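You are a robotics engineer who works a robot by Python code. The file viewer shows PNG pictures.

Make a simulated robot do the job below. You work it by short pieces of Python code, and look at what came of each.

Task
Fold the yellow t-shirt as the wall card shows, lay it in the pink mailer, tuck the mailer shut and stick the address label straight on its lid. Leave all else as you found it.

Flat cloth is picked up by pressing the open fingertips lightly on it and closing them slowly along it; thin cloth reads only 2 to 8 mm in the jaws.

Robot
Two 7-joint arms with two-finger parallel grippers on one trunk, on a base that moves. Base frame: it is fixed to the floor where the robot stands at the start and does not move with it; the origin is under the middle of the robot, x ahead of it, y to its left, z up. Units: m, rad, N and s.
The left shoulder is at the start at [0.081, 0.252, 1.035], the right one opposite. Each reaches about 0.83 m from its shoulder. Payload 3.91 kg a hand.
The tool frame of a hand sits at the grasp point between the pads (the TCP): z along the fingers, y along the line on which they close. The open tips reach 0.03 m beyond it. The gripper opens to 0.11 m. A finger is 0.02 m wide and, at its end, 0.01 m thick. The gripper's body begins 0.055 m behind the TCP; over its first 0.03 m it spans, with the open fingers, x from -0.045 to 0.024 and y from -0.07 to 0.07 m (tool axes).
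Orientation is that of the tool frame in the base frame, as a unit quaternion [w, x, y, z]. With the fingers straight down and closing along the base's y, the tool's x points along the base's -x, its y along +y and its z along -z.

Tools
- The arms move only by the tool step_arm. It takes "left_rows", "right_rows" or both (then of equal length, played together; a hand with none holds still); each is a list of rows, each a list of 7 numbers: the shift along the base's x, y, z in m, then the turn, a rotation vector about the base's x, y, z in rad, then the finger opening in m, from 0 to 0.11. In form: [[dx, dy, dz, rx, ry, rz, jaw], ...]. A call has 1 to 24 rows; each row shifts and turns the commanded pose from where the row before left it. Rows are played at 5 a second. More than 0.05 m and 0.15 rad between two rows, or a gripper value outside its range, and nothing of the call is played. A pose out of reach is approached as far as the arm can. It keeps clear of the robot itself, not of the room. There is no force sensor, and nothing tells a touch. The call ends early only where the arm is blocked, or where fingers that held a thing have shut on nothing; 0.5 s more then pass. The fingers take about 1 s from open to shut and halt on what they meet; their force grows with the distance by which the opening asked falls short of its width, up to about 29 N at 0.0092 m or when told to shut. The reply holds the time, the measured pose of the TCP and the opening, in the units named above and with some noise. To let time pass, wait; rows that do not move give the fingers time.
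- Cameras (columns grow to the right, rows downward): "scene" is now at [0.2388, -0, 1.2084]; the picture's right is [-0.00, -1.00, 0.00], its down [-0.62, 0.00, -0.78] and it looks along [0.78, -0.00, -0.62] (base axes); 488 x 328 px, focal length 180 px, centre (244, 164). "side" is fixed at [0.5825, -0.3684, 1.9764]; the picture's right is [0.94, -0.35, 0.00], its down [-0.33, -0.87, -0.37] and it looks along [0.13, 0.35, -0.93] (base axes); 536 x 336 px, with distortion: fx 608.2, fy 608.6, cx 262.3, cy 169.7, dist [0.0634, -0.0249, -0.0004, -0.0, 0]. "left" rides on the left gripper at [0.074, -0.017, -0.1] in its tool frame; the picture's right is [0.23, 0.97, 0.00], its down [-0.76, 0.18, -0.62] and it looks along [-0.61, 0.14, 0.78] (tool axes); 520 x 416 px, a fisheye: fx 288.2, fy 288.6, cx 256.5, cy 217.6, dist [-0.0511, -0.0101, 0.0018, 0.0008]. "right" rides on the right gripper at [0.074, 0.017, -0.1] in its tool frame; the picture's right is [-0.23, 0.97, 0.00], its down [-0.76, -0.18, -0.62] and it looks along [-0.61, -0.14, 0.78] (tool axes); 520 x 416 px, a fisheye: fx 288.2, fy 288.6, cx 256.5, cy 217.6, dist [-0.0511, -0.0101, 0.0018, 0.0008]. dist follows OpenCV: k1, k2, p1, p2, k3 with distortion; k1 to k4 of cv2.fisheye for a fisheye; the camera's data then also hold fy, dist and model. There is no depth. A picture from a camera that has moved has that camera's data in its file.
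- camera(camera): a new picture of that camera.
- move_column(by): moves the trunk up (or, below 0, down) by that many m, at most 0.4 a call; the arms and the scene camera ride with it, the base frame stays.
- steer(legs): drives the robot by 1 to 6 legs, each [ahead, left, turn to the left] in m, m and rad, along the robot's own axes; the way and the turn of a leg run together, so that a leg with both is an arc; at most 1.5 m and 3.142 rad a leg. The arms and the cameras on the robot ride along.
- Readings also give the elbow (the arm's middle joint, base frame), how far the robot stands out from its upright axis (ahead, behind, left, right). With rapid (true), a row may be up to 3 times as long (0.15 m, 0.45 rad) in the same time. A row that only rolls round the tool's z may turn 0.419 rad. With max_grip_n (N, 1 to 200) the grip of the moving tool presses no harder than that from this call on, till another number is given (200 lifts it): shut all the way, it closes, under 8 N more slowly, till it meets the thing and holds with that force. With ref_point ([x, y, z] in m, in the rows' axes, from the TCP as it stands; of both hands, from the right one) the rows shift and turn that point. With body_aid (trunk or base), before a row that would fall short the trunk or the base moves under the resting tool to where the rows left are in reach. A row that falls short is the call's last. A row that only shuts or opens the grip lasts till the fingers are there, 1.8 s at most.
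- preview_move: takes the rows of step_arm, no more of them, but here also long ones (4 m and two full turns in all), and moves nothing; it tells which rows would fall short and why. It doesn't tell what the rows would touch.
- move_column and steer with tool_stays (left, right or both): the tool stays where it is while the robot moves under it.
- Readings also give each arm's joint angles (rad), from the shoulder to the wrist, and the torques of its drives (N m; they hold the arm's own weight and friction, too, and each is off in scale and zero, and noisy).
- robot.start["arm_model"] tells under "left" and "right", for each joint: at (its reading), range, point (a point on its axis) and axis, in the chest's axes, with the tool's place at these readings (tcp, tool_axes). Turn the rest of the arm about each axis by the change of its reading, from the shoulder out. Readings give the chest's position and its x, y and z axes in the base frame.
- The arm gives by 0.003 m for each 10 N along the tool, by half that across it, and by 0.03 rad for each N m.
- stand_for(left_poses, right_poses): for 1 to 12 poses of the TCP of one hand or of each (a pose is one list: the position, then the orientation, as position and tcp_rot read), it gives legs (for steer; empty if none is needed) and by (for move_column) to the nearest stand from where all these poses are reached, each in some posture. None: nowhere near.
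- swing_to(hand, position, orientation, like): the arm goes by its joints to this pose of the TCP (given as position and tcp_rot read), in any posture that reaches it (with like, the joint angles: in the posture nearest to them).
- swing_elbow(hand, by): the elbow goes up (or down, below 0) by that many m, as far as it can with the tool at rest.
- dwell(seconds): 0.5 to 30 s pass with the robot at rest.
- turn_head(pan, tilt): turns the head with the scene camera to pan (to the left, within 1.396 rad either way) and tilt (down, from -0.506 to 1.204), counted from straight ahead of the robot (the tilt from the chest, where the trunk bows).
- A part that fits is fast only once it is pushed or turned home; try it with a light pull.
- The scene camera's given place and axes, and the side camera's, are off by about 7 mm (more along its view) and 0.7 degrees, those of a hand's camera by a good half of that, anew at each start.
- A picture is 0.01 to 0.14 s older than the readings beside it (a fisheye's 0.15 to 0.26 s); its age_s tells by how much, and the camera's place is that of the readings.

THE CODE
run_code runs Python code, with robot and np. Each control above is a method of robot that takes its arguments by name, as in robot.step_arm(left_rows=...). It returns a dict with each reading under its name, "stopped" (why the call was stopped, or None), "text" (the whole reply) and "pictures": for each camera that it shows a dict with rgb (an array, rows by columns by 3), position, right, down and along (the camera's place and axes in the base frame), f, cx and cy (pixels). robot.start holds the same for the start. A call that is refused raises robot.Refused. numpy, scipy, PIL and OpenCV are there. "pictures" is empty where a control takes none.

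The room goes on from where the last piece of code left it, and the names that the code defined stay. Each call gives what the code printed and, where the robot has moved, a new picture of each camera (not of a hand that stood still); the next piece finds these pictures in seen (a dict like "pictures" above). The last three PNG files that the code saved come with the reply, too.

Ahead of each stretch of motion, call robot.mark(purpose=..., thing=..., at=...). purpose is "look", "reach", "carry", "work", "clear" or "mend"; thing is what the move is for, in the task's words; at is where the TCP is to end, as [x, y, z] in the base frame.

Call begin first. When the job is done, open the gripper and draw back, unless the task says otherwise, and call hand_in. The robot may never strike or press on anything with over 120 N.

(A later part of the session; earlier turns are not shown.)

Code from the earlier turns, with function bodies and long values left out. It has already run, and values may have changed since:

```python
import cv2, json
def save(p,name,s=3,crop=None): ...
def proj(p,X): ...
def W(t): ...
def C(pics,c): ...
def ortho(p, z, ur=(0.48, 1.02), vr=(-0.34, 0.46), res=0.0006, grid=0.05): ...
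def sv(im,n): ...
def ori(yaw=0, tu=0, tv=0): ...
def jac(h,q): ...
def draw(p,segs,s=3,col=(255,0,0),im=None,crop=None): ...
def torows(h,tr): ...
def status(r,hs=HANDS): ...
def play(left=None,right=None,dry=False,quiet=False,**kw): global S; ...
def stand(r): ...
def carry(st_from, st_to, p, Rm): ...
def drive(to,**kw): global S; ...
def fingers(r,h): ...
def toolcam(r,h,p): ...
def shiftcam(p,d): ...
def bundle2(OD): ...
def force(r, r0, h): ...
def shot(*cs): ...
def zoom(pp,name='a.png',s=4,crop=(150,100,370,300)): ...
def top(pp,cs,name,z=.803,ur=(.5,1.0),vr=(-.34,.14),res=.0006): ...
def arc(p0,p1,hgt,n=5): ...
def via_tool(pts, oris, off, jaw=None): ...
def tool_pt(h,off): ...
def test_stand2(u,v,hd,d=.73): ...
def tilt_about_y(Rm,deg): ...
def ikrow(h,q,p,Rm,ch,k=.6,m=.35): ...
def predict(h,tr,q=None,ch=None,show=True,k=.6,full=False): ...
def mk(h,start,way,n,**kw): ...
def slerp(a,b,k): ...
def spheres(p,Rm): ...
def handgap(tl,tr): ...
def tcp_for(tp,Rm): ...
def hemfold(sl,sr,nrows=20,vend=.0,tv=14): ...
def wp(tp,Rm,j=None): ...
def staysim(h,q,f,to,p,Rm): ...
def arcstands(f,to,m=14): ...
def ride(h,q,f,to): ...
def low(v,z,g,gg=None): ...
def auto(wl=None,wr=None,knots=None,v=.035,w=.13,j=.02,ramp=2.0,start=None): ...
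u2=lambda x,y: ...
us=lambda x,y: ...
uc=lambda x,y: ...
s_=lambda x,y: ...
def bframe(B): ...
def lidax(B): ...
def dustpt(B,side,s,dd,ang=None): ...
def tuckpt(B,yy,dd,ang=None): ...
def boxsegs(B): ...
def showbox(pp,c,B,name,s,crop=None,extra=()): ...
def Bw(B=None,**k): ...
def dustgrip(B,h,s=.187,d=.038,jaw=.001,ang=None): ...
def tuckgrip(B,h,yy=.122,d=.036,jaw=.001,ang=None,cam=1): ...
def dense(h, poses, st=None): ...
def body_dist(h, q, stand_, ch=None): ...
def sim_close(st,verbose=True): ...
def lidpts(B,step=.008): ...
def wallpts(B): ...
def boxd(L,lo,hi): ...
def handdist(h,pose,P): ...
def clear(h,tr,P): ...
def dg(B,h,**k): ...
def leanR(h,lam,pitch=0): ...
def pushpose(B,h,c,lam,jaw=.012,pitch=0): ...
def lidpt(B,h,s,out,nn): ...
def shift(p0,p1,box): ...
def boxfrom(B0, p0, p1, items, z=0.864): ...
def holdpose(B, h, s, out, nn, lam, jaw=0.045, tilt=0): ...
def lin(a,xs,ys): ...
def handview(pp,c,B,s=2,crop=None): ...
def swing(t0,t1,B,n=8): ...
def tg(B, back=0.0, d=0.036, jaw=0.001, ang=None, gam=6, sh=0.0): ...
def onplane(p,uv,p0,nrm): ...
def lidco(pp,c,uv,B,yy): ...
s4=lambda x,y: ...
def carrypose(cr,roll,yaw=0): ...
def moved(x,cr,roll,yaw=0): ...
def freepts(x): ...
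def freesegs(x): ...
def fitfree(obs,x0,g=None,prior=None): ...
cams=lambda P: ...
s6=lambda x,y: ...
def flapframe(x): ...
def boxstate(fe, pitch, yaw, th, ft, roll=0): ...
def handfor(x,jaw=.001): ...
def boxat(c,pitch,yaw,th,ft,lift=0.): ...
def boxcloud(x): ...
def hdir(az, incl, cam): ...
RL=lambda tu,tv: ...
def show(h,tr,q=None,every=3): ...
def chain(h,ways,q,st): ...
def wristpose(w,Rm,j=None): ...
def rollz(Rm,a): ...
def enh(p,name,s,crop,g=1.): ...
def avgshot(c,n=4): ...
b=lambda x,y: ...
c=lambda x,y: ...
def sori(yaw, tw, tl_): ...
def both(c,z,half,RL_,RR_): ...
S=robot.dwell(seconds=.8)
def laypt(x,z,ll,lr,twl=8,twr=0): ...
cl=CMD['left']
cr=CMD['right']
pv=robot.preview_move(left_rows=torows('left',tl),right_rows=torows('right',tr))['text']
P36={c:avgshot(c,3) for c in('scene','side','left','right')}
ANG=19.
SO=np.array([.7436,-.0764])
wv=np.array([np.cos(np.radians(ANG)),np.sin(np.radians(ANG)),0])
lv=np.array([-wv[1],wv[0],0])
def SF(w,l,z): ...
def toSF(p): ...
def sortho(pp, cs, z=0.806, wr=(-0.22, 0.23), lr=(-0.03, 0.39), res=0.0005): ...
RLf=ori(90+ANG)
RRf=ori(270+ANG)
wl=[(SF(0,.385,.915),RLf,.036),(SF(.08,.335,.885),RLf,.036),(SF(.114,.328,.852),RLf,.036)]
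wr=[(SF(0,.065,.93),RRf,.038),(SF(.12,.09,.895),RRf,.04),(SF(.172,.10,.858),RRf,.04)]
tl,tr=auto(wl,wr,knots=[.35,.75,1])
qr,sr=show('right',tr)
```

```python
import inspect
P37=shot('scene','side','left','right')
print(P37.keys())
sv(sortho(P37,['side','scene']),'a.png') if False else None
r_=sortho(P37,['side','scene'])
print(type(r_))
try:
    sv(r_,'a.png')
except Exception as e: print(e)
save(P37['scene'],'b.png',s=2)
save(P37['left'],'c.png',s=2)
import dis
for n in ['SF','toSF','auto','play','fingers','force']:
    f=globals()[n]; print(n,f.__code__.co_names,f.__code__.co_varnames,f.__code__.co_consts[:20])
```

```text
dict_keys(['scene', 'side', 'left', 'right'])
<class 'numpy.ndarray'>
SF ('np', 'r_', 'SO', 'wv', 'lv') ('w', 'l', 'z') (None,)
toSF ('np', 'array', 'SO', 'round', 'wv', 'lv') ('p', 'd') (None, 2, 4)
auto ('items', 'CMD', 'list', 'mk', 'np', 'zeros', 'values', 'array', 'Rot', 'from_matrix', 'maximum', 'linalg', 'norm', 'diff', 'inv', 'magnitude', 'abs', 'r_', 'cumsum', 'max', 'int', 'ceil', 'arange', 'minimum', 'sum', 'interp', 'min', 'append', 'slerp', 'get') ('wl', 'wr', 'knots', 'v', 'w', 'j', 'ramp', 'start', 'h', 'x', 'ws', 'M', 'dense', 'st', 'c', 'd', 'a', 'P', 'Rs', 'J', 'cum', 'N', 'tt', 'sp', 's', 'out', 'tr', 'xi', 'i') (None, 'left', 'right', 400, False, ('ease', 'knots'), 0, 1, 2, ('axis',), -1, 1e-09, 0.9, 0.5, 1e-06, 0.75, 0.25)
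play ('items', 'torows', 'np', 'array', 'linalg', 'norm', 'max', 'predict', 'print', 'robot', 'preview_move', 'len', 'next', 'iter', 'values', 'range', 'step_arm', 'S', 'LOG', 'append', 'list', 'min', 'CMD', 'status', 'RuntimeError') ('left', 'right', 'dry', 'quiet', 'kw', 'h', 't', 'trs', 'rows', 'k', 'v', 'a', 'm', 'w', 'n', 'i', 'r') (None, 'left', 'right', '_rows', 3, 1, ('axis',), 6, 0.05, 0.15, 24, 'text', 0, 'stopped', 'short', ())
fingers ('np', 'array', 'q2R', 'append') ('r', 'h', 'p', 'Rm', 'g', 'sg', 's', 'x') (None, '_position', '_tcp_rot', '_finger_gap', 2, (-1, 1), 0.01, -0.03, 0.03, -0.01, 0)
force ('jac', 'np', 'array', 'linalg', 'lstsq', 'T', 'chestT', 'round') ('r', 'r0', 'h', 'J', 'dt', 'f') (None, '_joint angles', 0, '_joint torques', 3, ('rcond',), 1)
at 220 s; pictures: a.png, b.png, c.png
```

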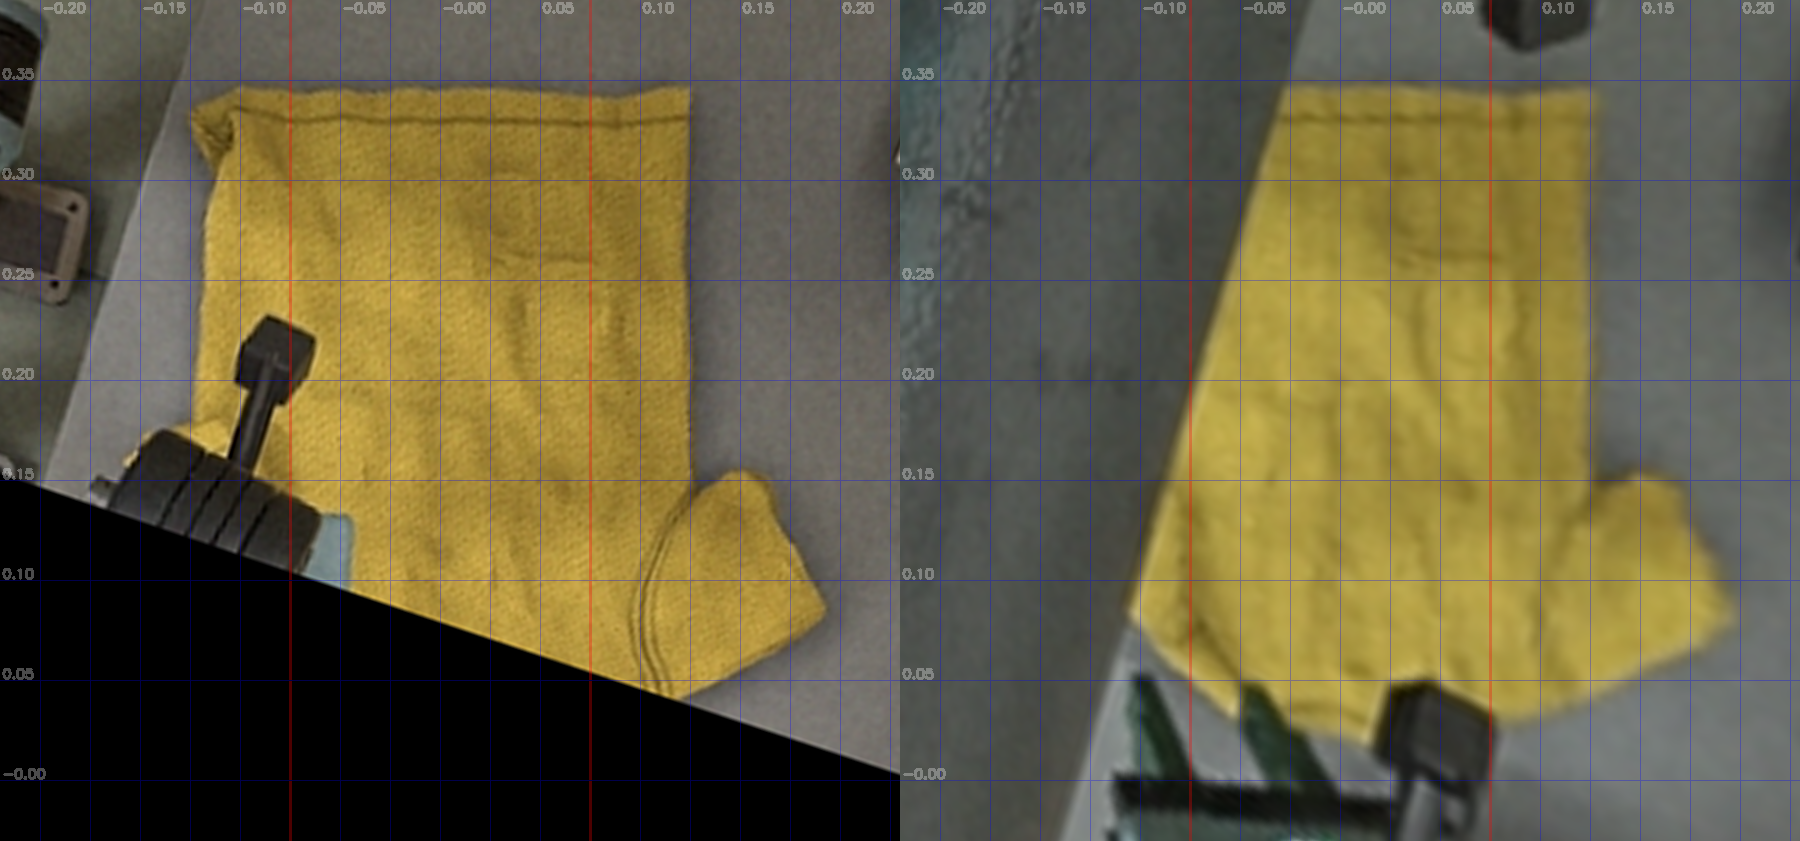

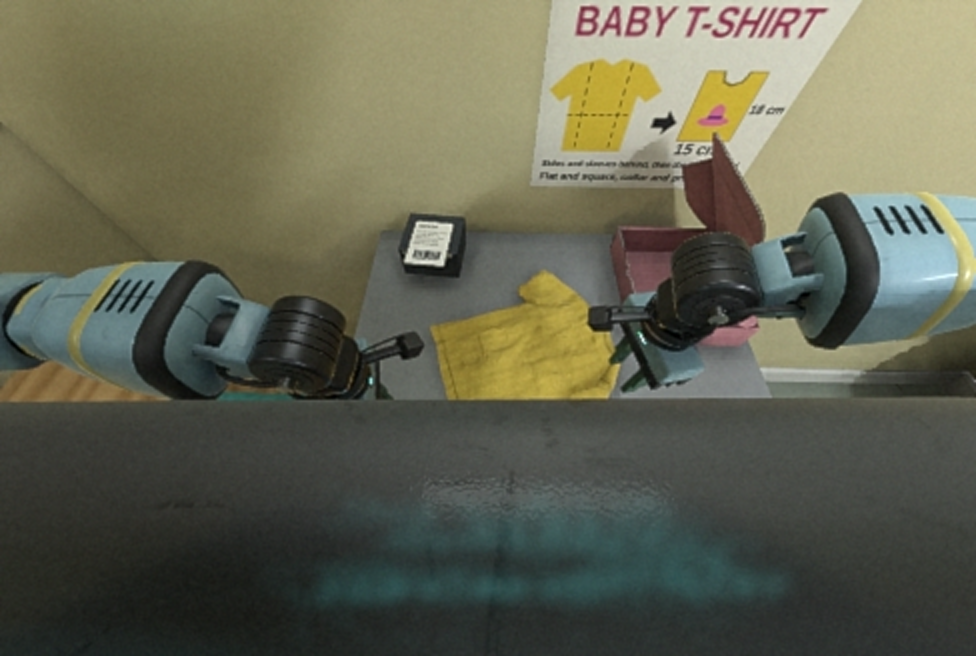

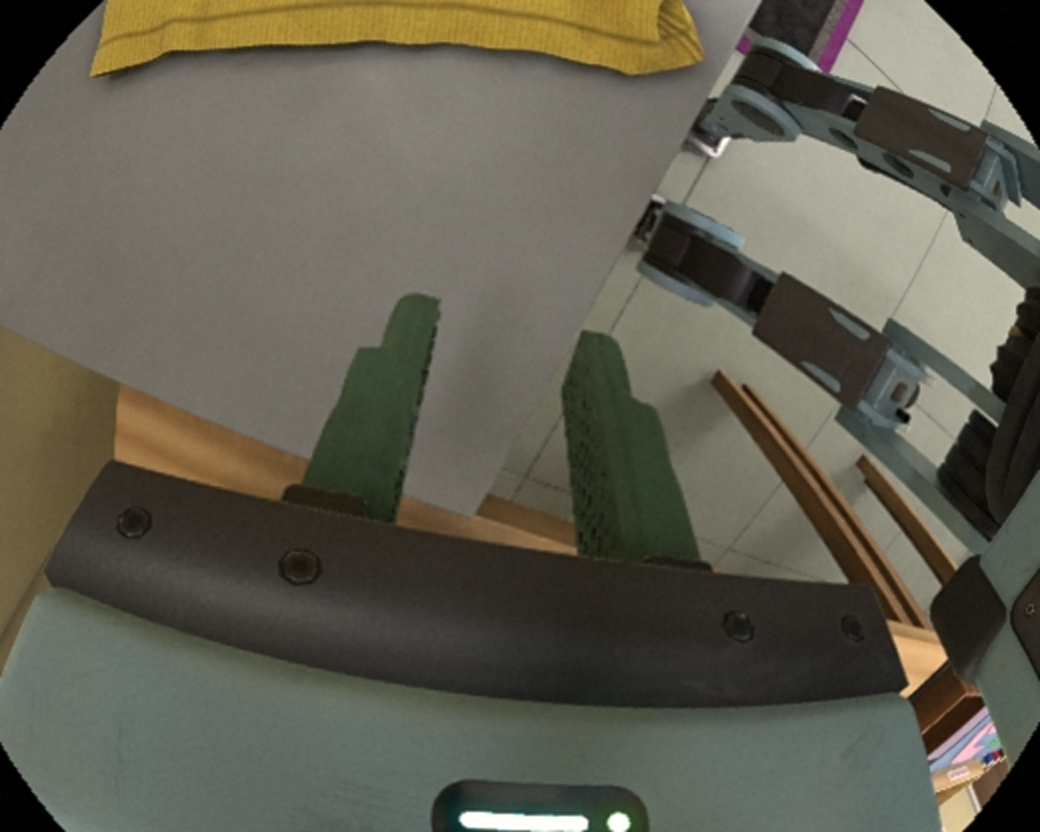

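```python
print([np.round(toSF(x[0]),3).tolist() for x in tr][::2])
robot.mark(purpose='reach',thing='yellow t-shirt',at=[float(x) for x in W(SF(.114,.328,.8325))])
r=play(tl,tr)
P38=shot('scene','side','left','right')
sv(sortho(P38,['side','left']),'a.png')
save(P38['right'],'b.png',s=2)
save(P38['left'],'c.png',s=2)
```

```text
[[-0.093, 0.082], [-0.037, 0.07], [0.026, 0.066], [0.086, 0.08], [0.142, 0.094], [0.172, 0.1]]
left [0.7452 0.2688 0.8519] off [ 0.6 -2.1 -0.1] rot [ 0.1 -0.2 -0.4] gap 0.0346 q [ 1.53  0.36 -1.74  1.46 -1.82  1.28 -0.12] tau [17.95, -0.9, 7.28, 0.23, 0.05, -0.33, -0.03] elb [0.59 0.52 1.14]
right [0.8739 0.0738 0.8576] off [ 0.2 -0.4 -0.4] rot [0.1 0.5 0.4] gap 0.0407 q [ 1.62  0.11 -1.88  0.73 -1.45  1.2  -1.24] tau [29.42, 2.75, 1.81, -1.14, -0.17, -0.17, 0.12] elb [ 0.63 -0.08  1.16]
at 223 s; pictures: scene, right, left, side, a.png, b.png, c.png
```

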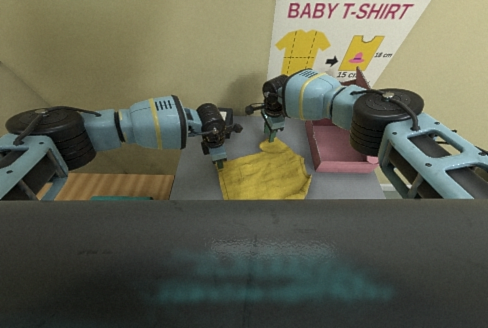

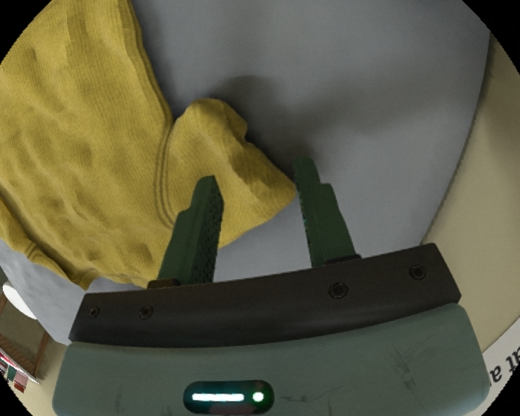

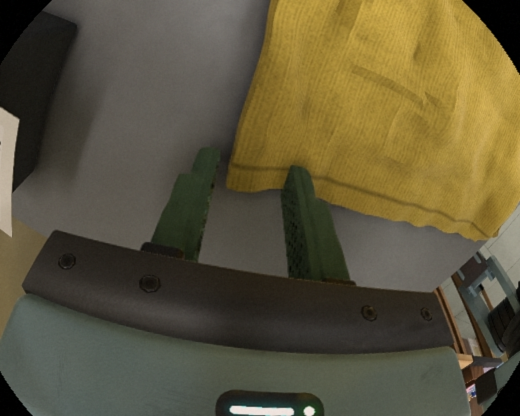

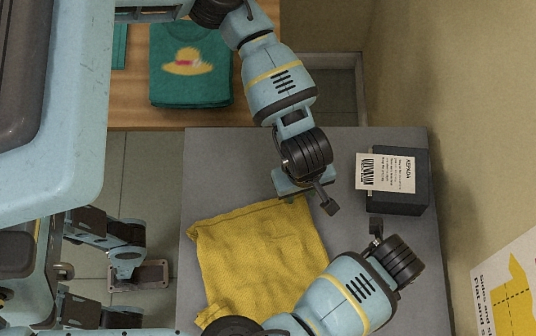

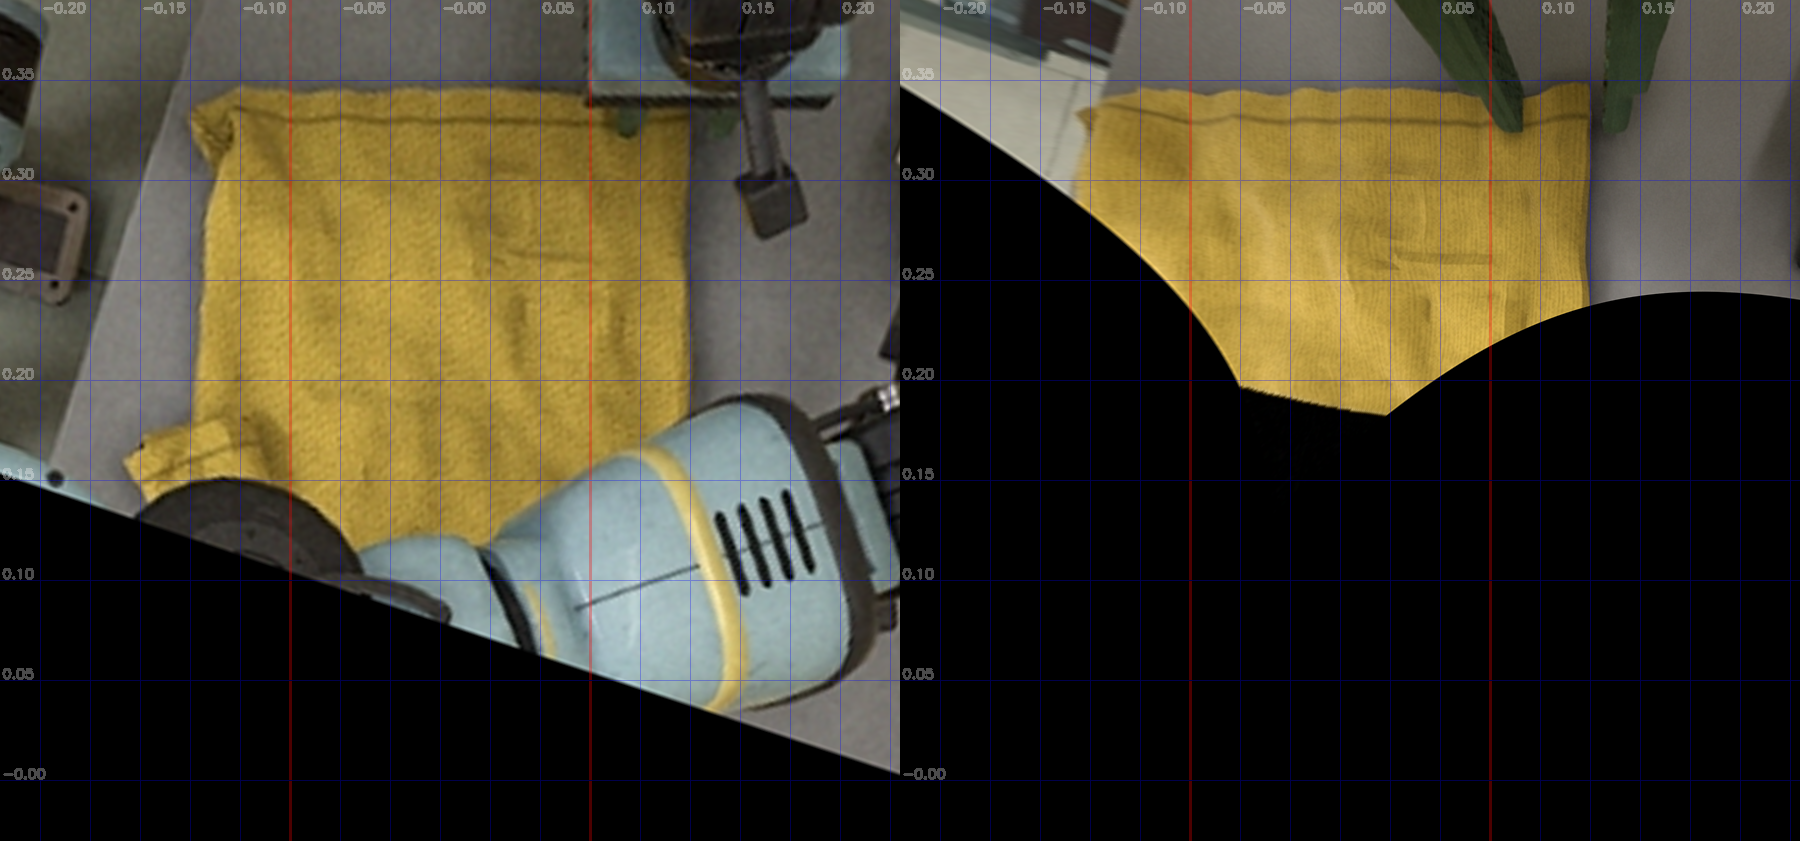

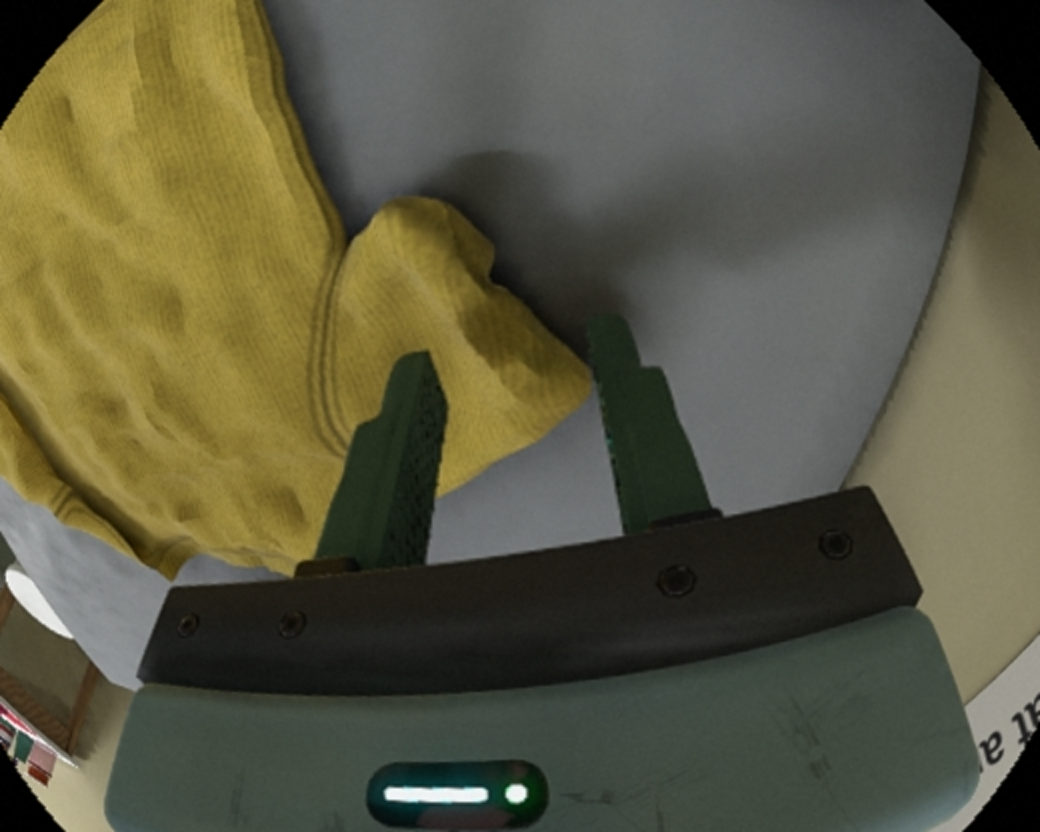

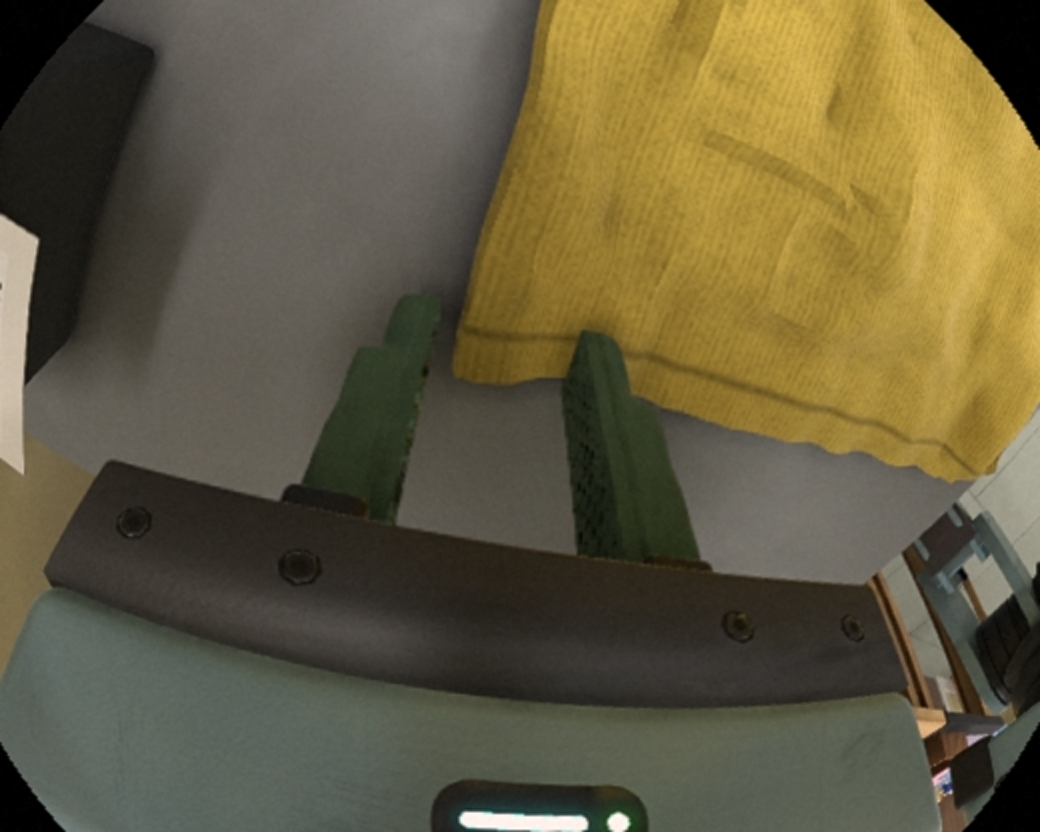

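```python
def foot(w,l,jaw,z):
    segs=[]
    for sg in (-1,1):
        a=w+sg*jaw/2; b=a+sg*.008
        pts=[SF(a,l-.01,z),SF(b,l-.01,z),SF(b,l+.01,z),SF(a,l+.01,z)]
        segs+= [(pts[i],pts[(i+1)%4]) for i in range(4)]
    return segs
im=draw(P38['right'],foot(.174,.095,.04,.803),s=2); sv(im,'b.png')
im=draw(P38['left'],foot(.114,.328,.036,.803),s=2); sv(im,'c.png')
sv(np.hstack([sortho(P38,['right'],z=.806,wr=(0,.25),lr=(-.03,.22),res=.0003),sortho(P38,['right'],z=.82,wr=(0,.25),lr=(-.03,.22),res=.0003)]),'a.png')
```

```text
at 223 s; pictures: b.png, c.png, a.png
```

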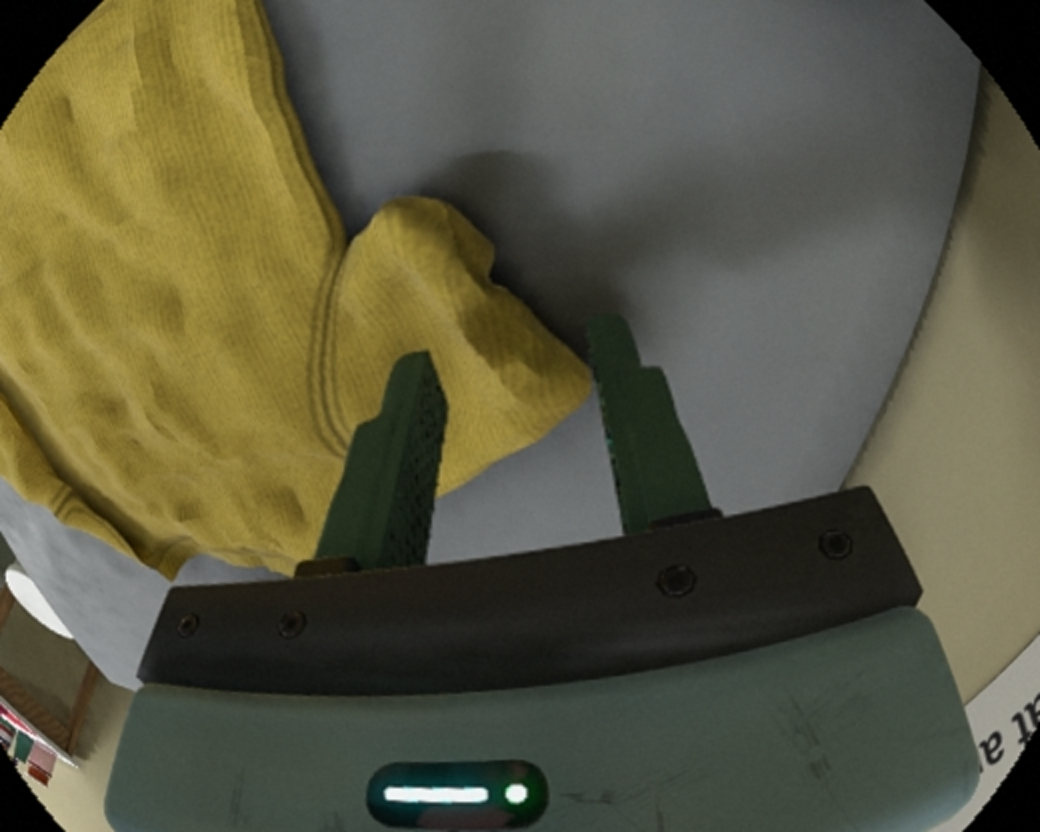

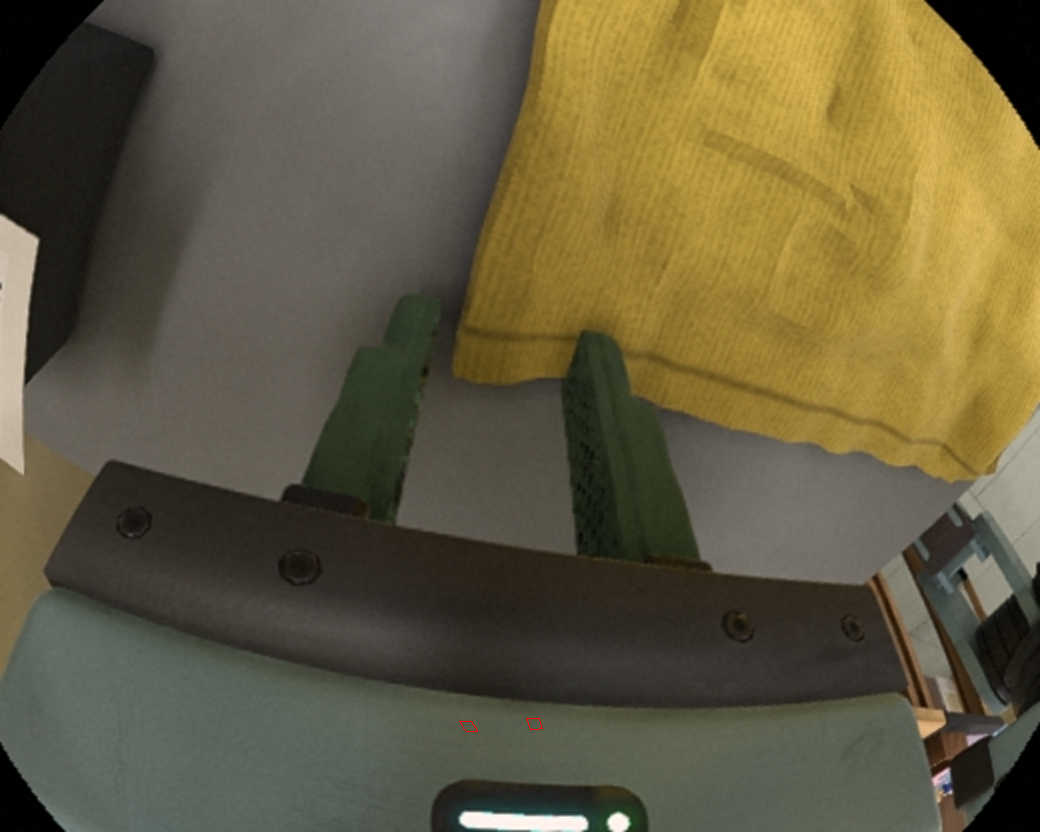

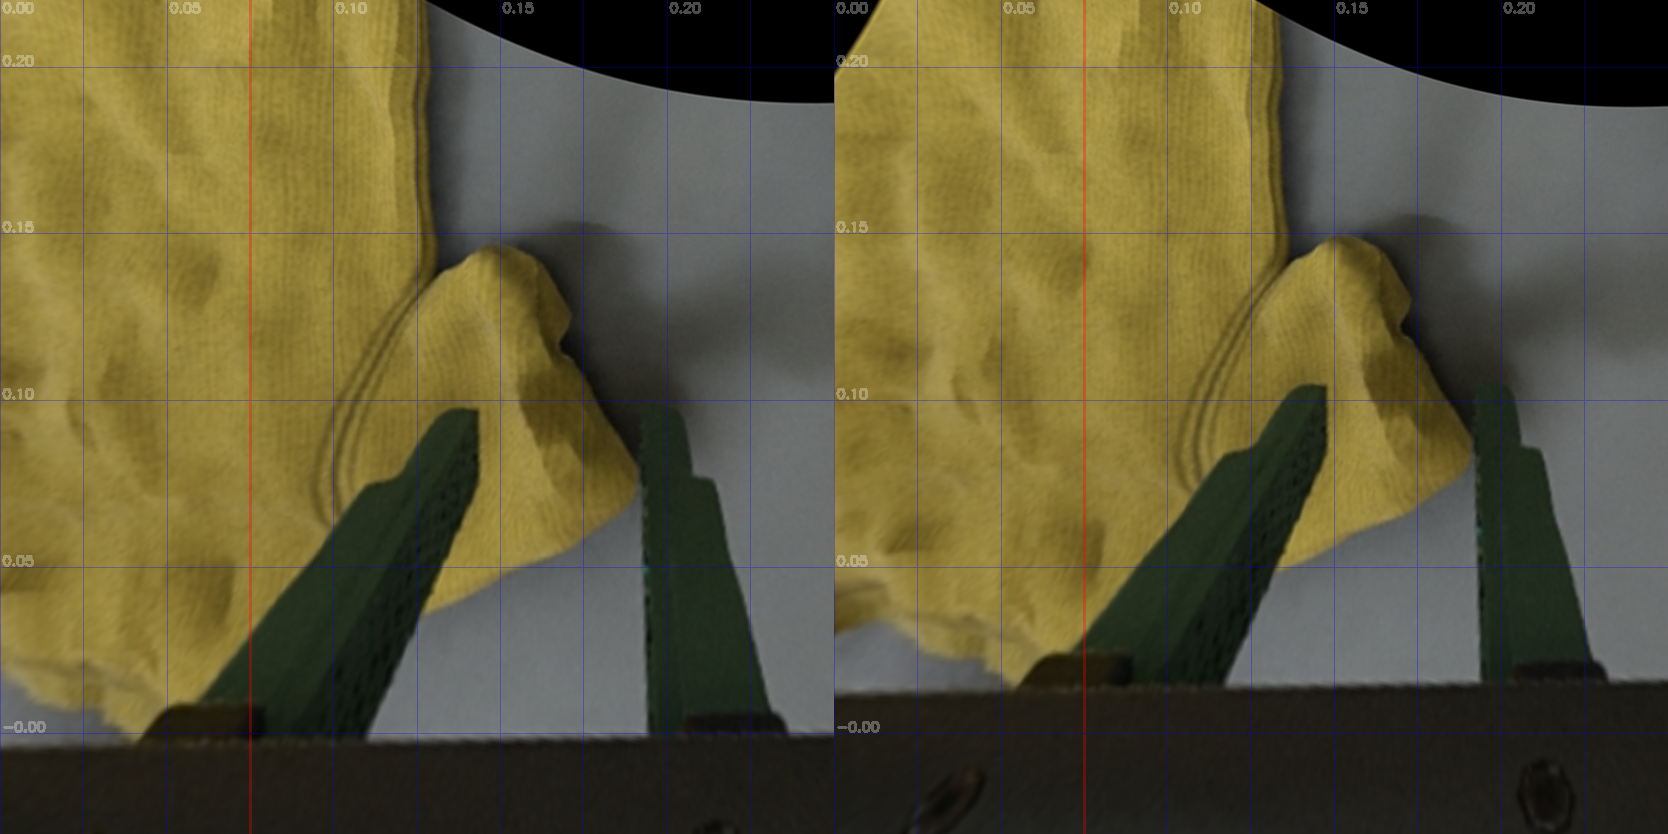

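```python
RLf=ori(109); RRf=ori(289)
tl,tr=auto([[SF(.114,.330,.8325),RLf,.036]],[[SF(.176,.088,.831),RRf,.042]],v=.012)
def scoop(win,l,z,Rm,j0,n,sg=1,jend=0.):
    out=[]
    for j in np.linspace(j0,jend,n+1)[1:]:
        out.append([SF(win+sg*max(j,.004)/2,l,z),Rm,float(j)])
    return out
tl+=scoop(.096,.330,.8325,RLf,.036,8); tr+=scoop(.155,.088,.831,RRf,.042,8)
tl+=[tl[-1]]*2; tr+=[tr[-1]]*2
r0=S['r'] if 'r' in S else None
r=play(tl,tr)
P39=shot('scene','side','left','right')
save(P39['right'],'b.png',s=2)
save(P39['left'],'c.png',s=2)
```

```text
left [0.7299 0.2658 0.833 ] off [ 1.1 -1.8  0.5] rot [-0.  -0.1 -0.4] gap 0.0028 q [ 1.5   0.36 -1.75  1.48 -1.86  1.26 -0.08] tau [16.19, -0.92, 6.43, 0.29, 0.25, -0.2, -0.02] elb [0.59 0.52 1.13]
right [0.8635 0.0573 0.831 ] off [ 0.1 -0.6  0. ] rot [ 0.1 -0.   0. ] gap 0.0052 q [ 1.58  0.17 -1.9   0.8  -1.48  1.14 -1.21] tau [26.12, 2.67, 2.06, -1.1, -0.09, -0.02, 0.1] elb [ 0.63 -0.1   1.14]
at 231 s; pictures: scene, right, left, side, b.png, c.png
```

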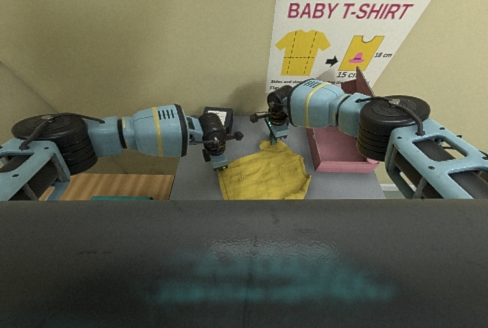

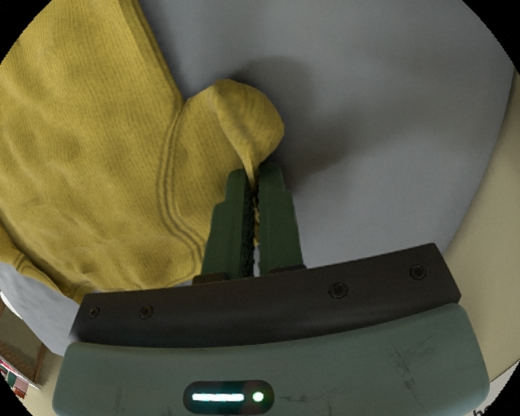

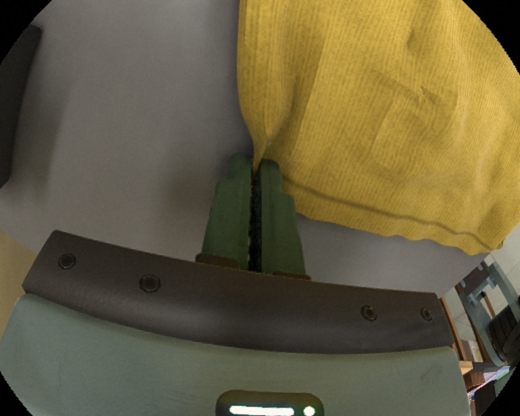

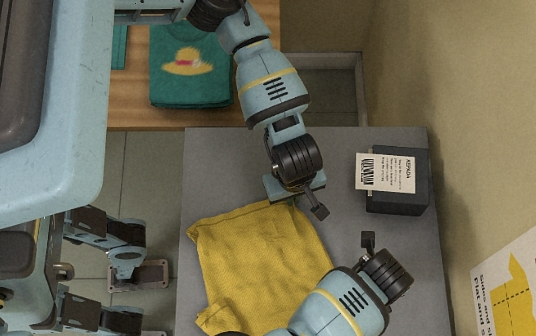

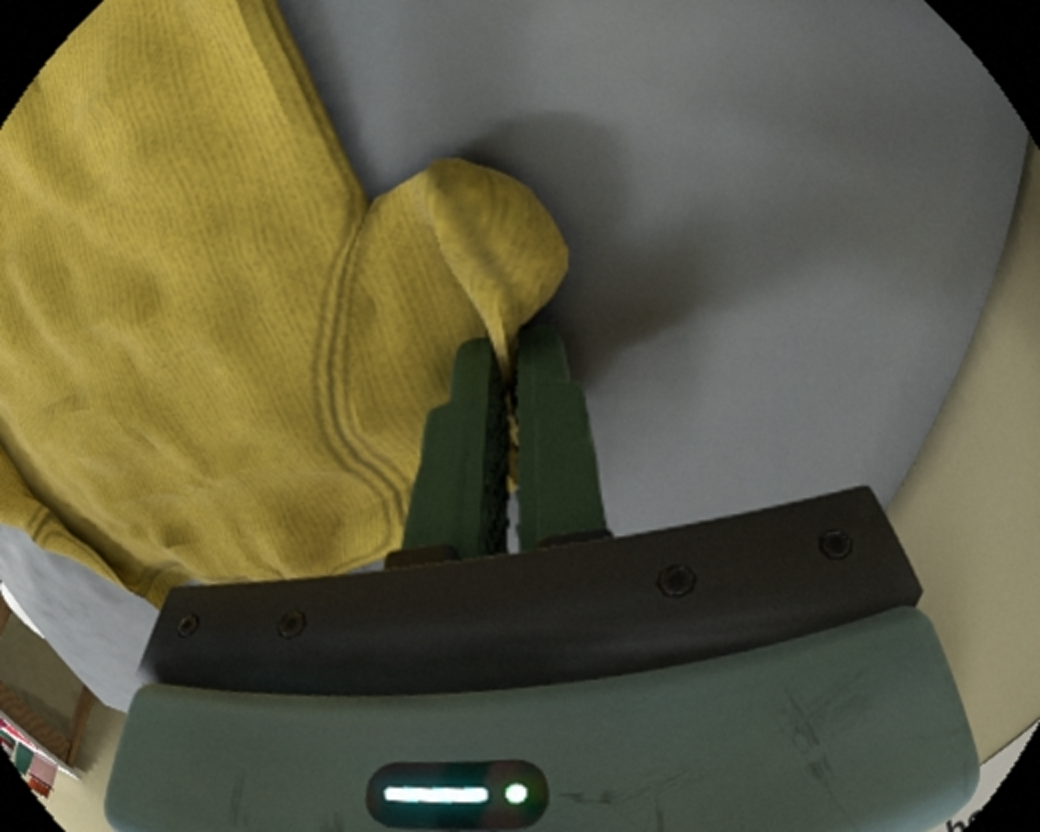

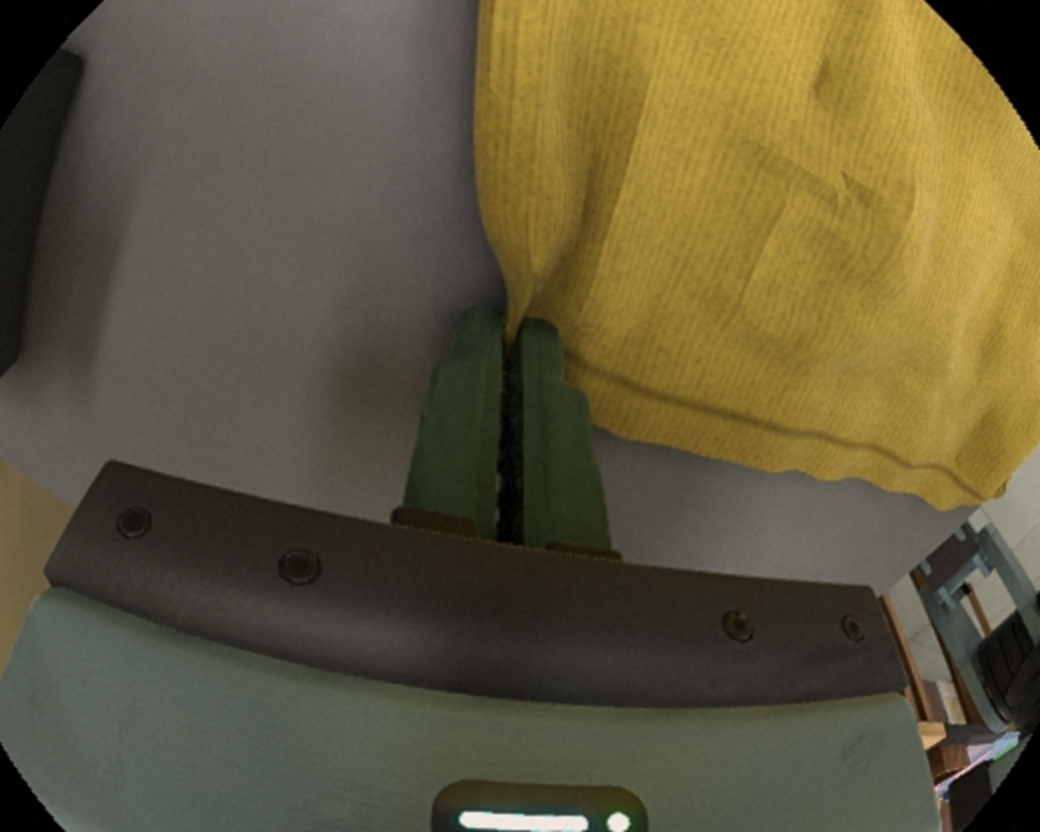

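```python
def arc(w0,w1,l0,l1,z0,z1,apex,Rm,n,jaw=0.):
    out=[]
    for k in range(1,n+1):
        s=k/n; s=s*s*(3-2*s)*.5+s*.5
        a=np.pi*s
        w=(w0+w1)/2+(w0-w1)/2*np.cos(a)
        z=z0+(z1-z0)*s+(apex-(z1-z0)/2)*np.sin(a)
        out.append([SF(w,l0+(l1-l0)*s,z),Rm,jaw])
    return out
tl=arc(.098,.069,.330,.331,.8325,.8455,.038,RLf,16)
tr=arc(.157,.014,.088,.087,.831,.847,.082,RRf,16)
robot.mark(purpose='work',thing='yellow t-shirt',at=[float(x) for x in W(tr[-1][0])])
r=play(tl,tr)
P40=shot('scene','side','left','right')
sv(np.hstack([sortho(P40,['side','scene'])]),'a.png')
sv(np.hstack([sortho(P40,['left','right'],z=.808)]),'b.png')
```

```text
left [0.7016 0.2576 0.8458] off [ 0.5 -1.4  0.3] rot [-0.  -0.1 -0.4] gap 0.0028 q [ 1.5   0.39 -1.75  1.62 -1.89  1.29  0.02] tau [17.3, -1.63, 7.35, 0.38, 0.14, -0.17, -0.09] elb [0.59 0.53 1.13]
right [0.7285 0.01   0.8469] off [-0.  -0.4 -0.1] rot [-0.1  0.3  0. ] gap 0.0053 q [ 1.72  0.56 -2.04  1.66 -1.71  1.07 -0.71] tau [23.56, 2.96, 3.53, 0.23, -0.09, -0.06, 0.09] elb [ 0.61 -0.23  1.19]
at 235 s; pictures: scene, right, left, side, a.png, b.png
```

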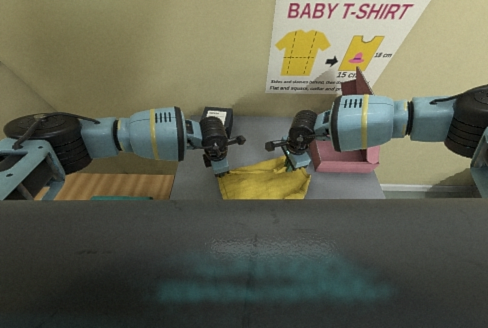

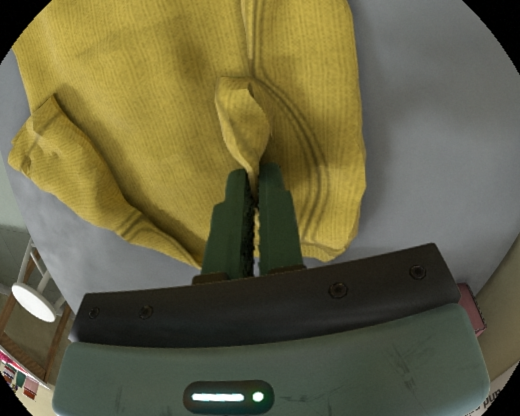

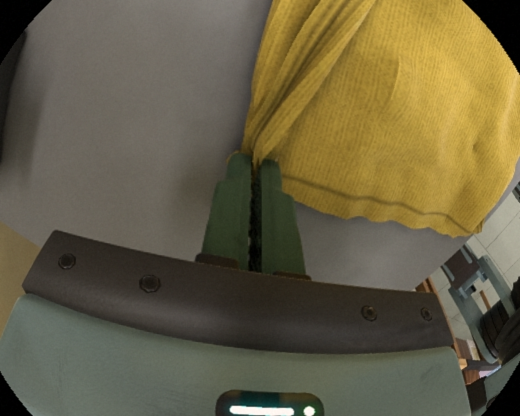

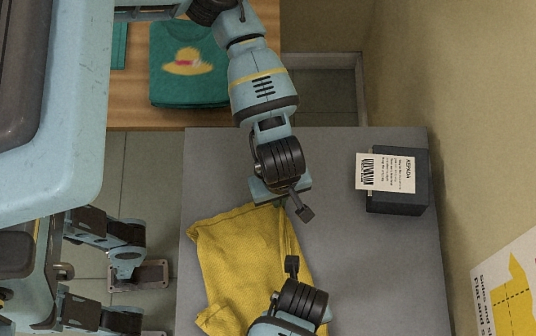

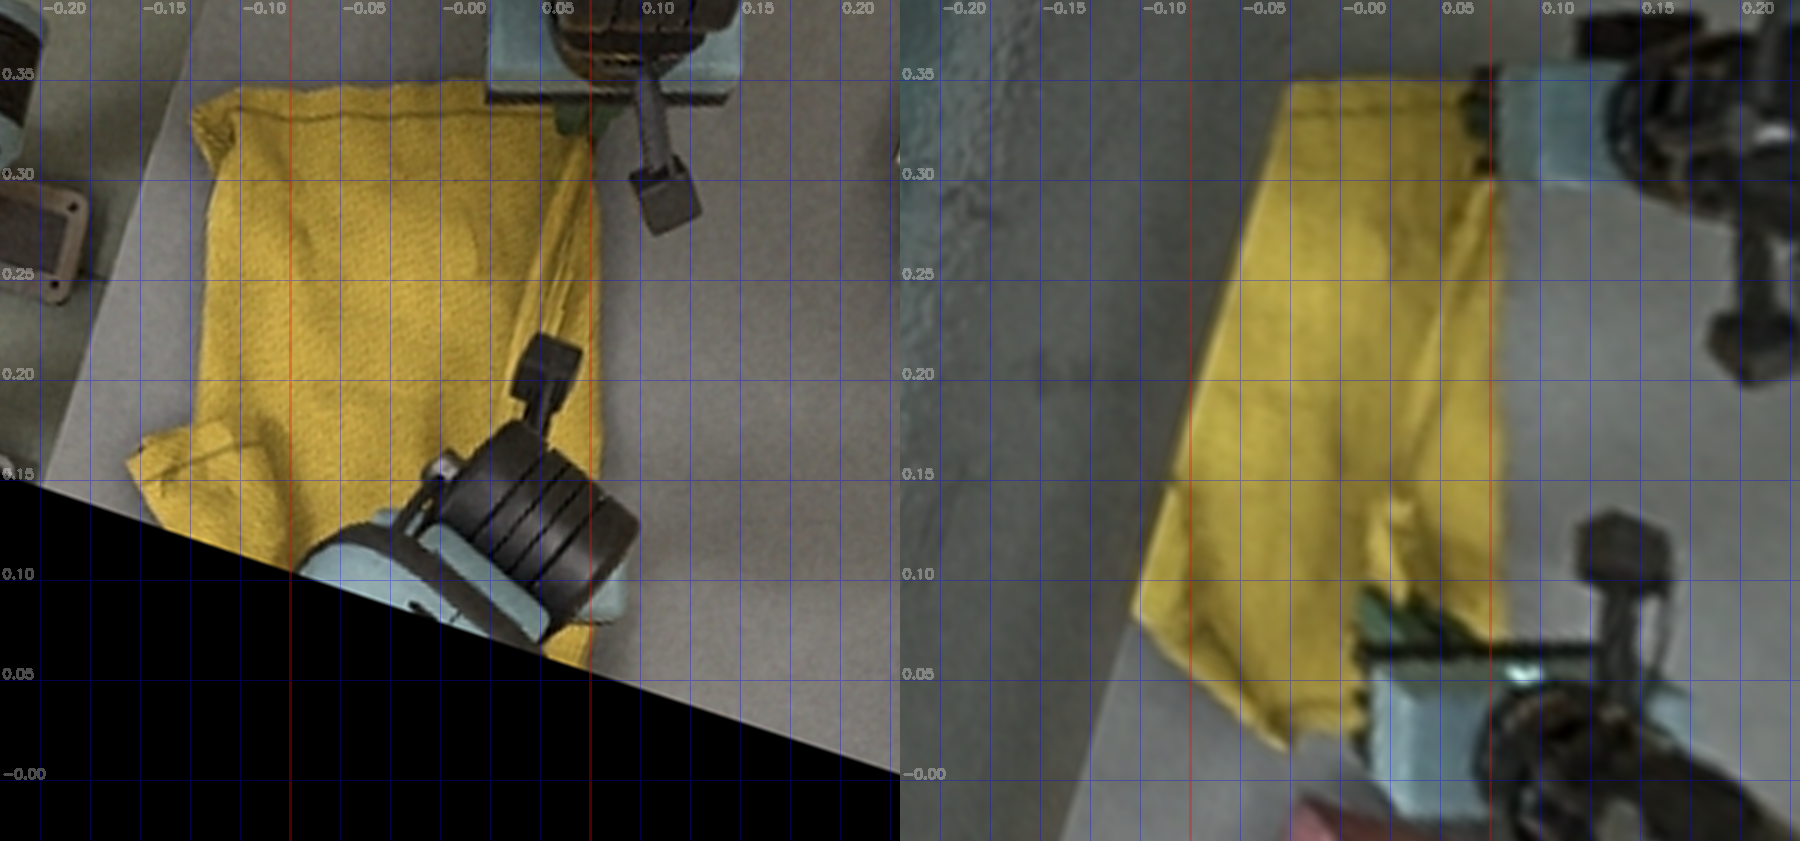

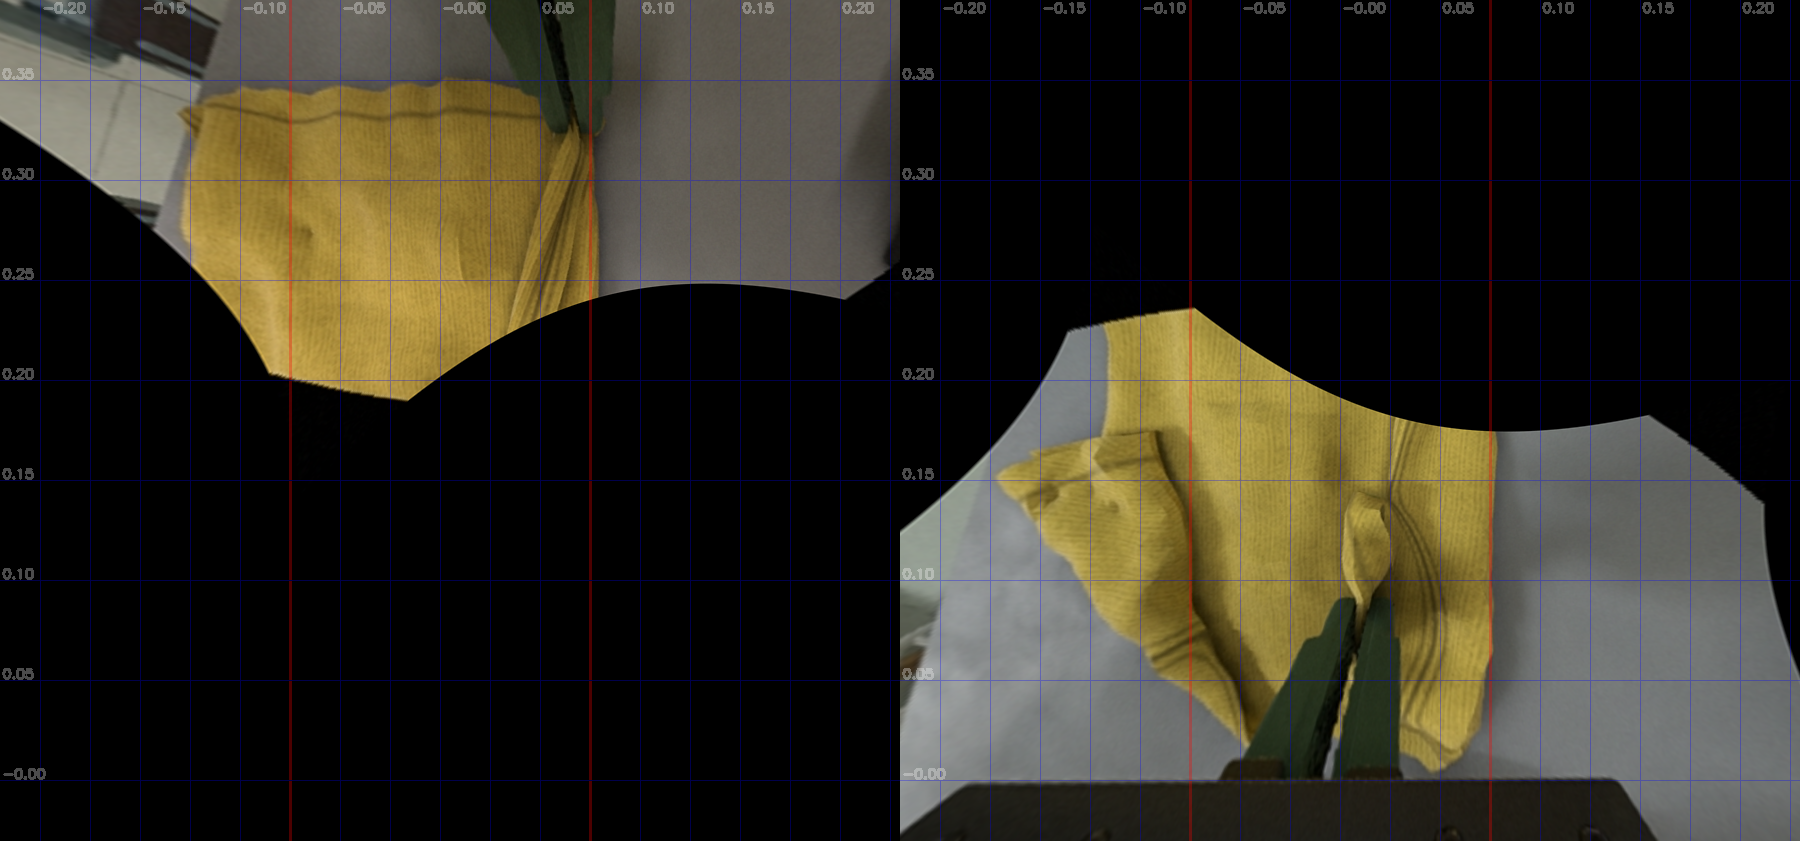

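```python
print([ (j['range'] if isinstance(j,dict) else j) for j in robot.start['arm_model']['right']['joints']] if 'joints' in robot.start['arm_model']['right'] else robot.start['arm_model']['right'].keys())
RRn=ori(347)
wl=[[SF(.054,.331,.8465),RLf,.022],[SF(.026,.331,.8485),RLf,.032],[SF(.0,.334,.868),RLf,.036],[SF(-.06,.342,.878),RLf,.04],[SF(-.112,.345,.866),RLf,.04]]
wr=[[SF(-.003,.087,.848),RRf,.026],[SF(-.035,.089,.851),RRf,.036],[SF(-.055,.097,.878),ori(297),.04],[SF(-.09,.125,.893),ori(325),.044],[SF(-.112,.152,.885),RRn,.046]]
tl,tr=auto(wl,wr,v=.022)
print(len(tl)); show('left',tl); show('right',tr); print(handgap(tl,tr))
```

```text
dict_keys(['at', 'range', 'point', 'axis', 'slides', 'tcp', 'tool_axes'])
13
left 13 err 0.0000 mg 0.37 obst 0.086 hand 0.111 step 0.07 q [ 1.44  0.34 -1.83  2.14 -2.08  1.45  0.61] elb [0.58 0.51 1.11]
right 13 err 0.0001 mg 0.31 obst 0.038 hand 0.071 step 0.08 q [ 1.85  0.59 -2.17  2.2  -1.92  1.09 -1.19] elb [ 0.6  -0.24  1.23]
[0.052 0.055 0.061 0.064 0.066 0.067 0.066 0.063 0.058 0.048 0.037 0.029 0.025]
at 235 s; pictures: none, as the robot has not moved
```

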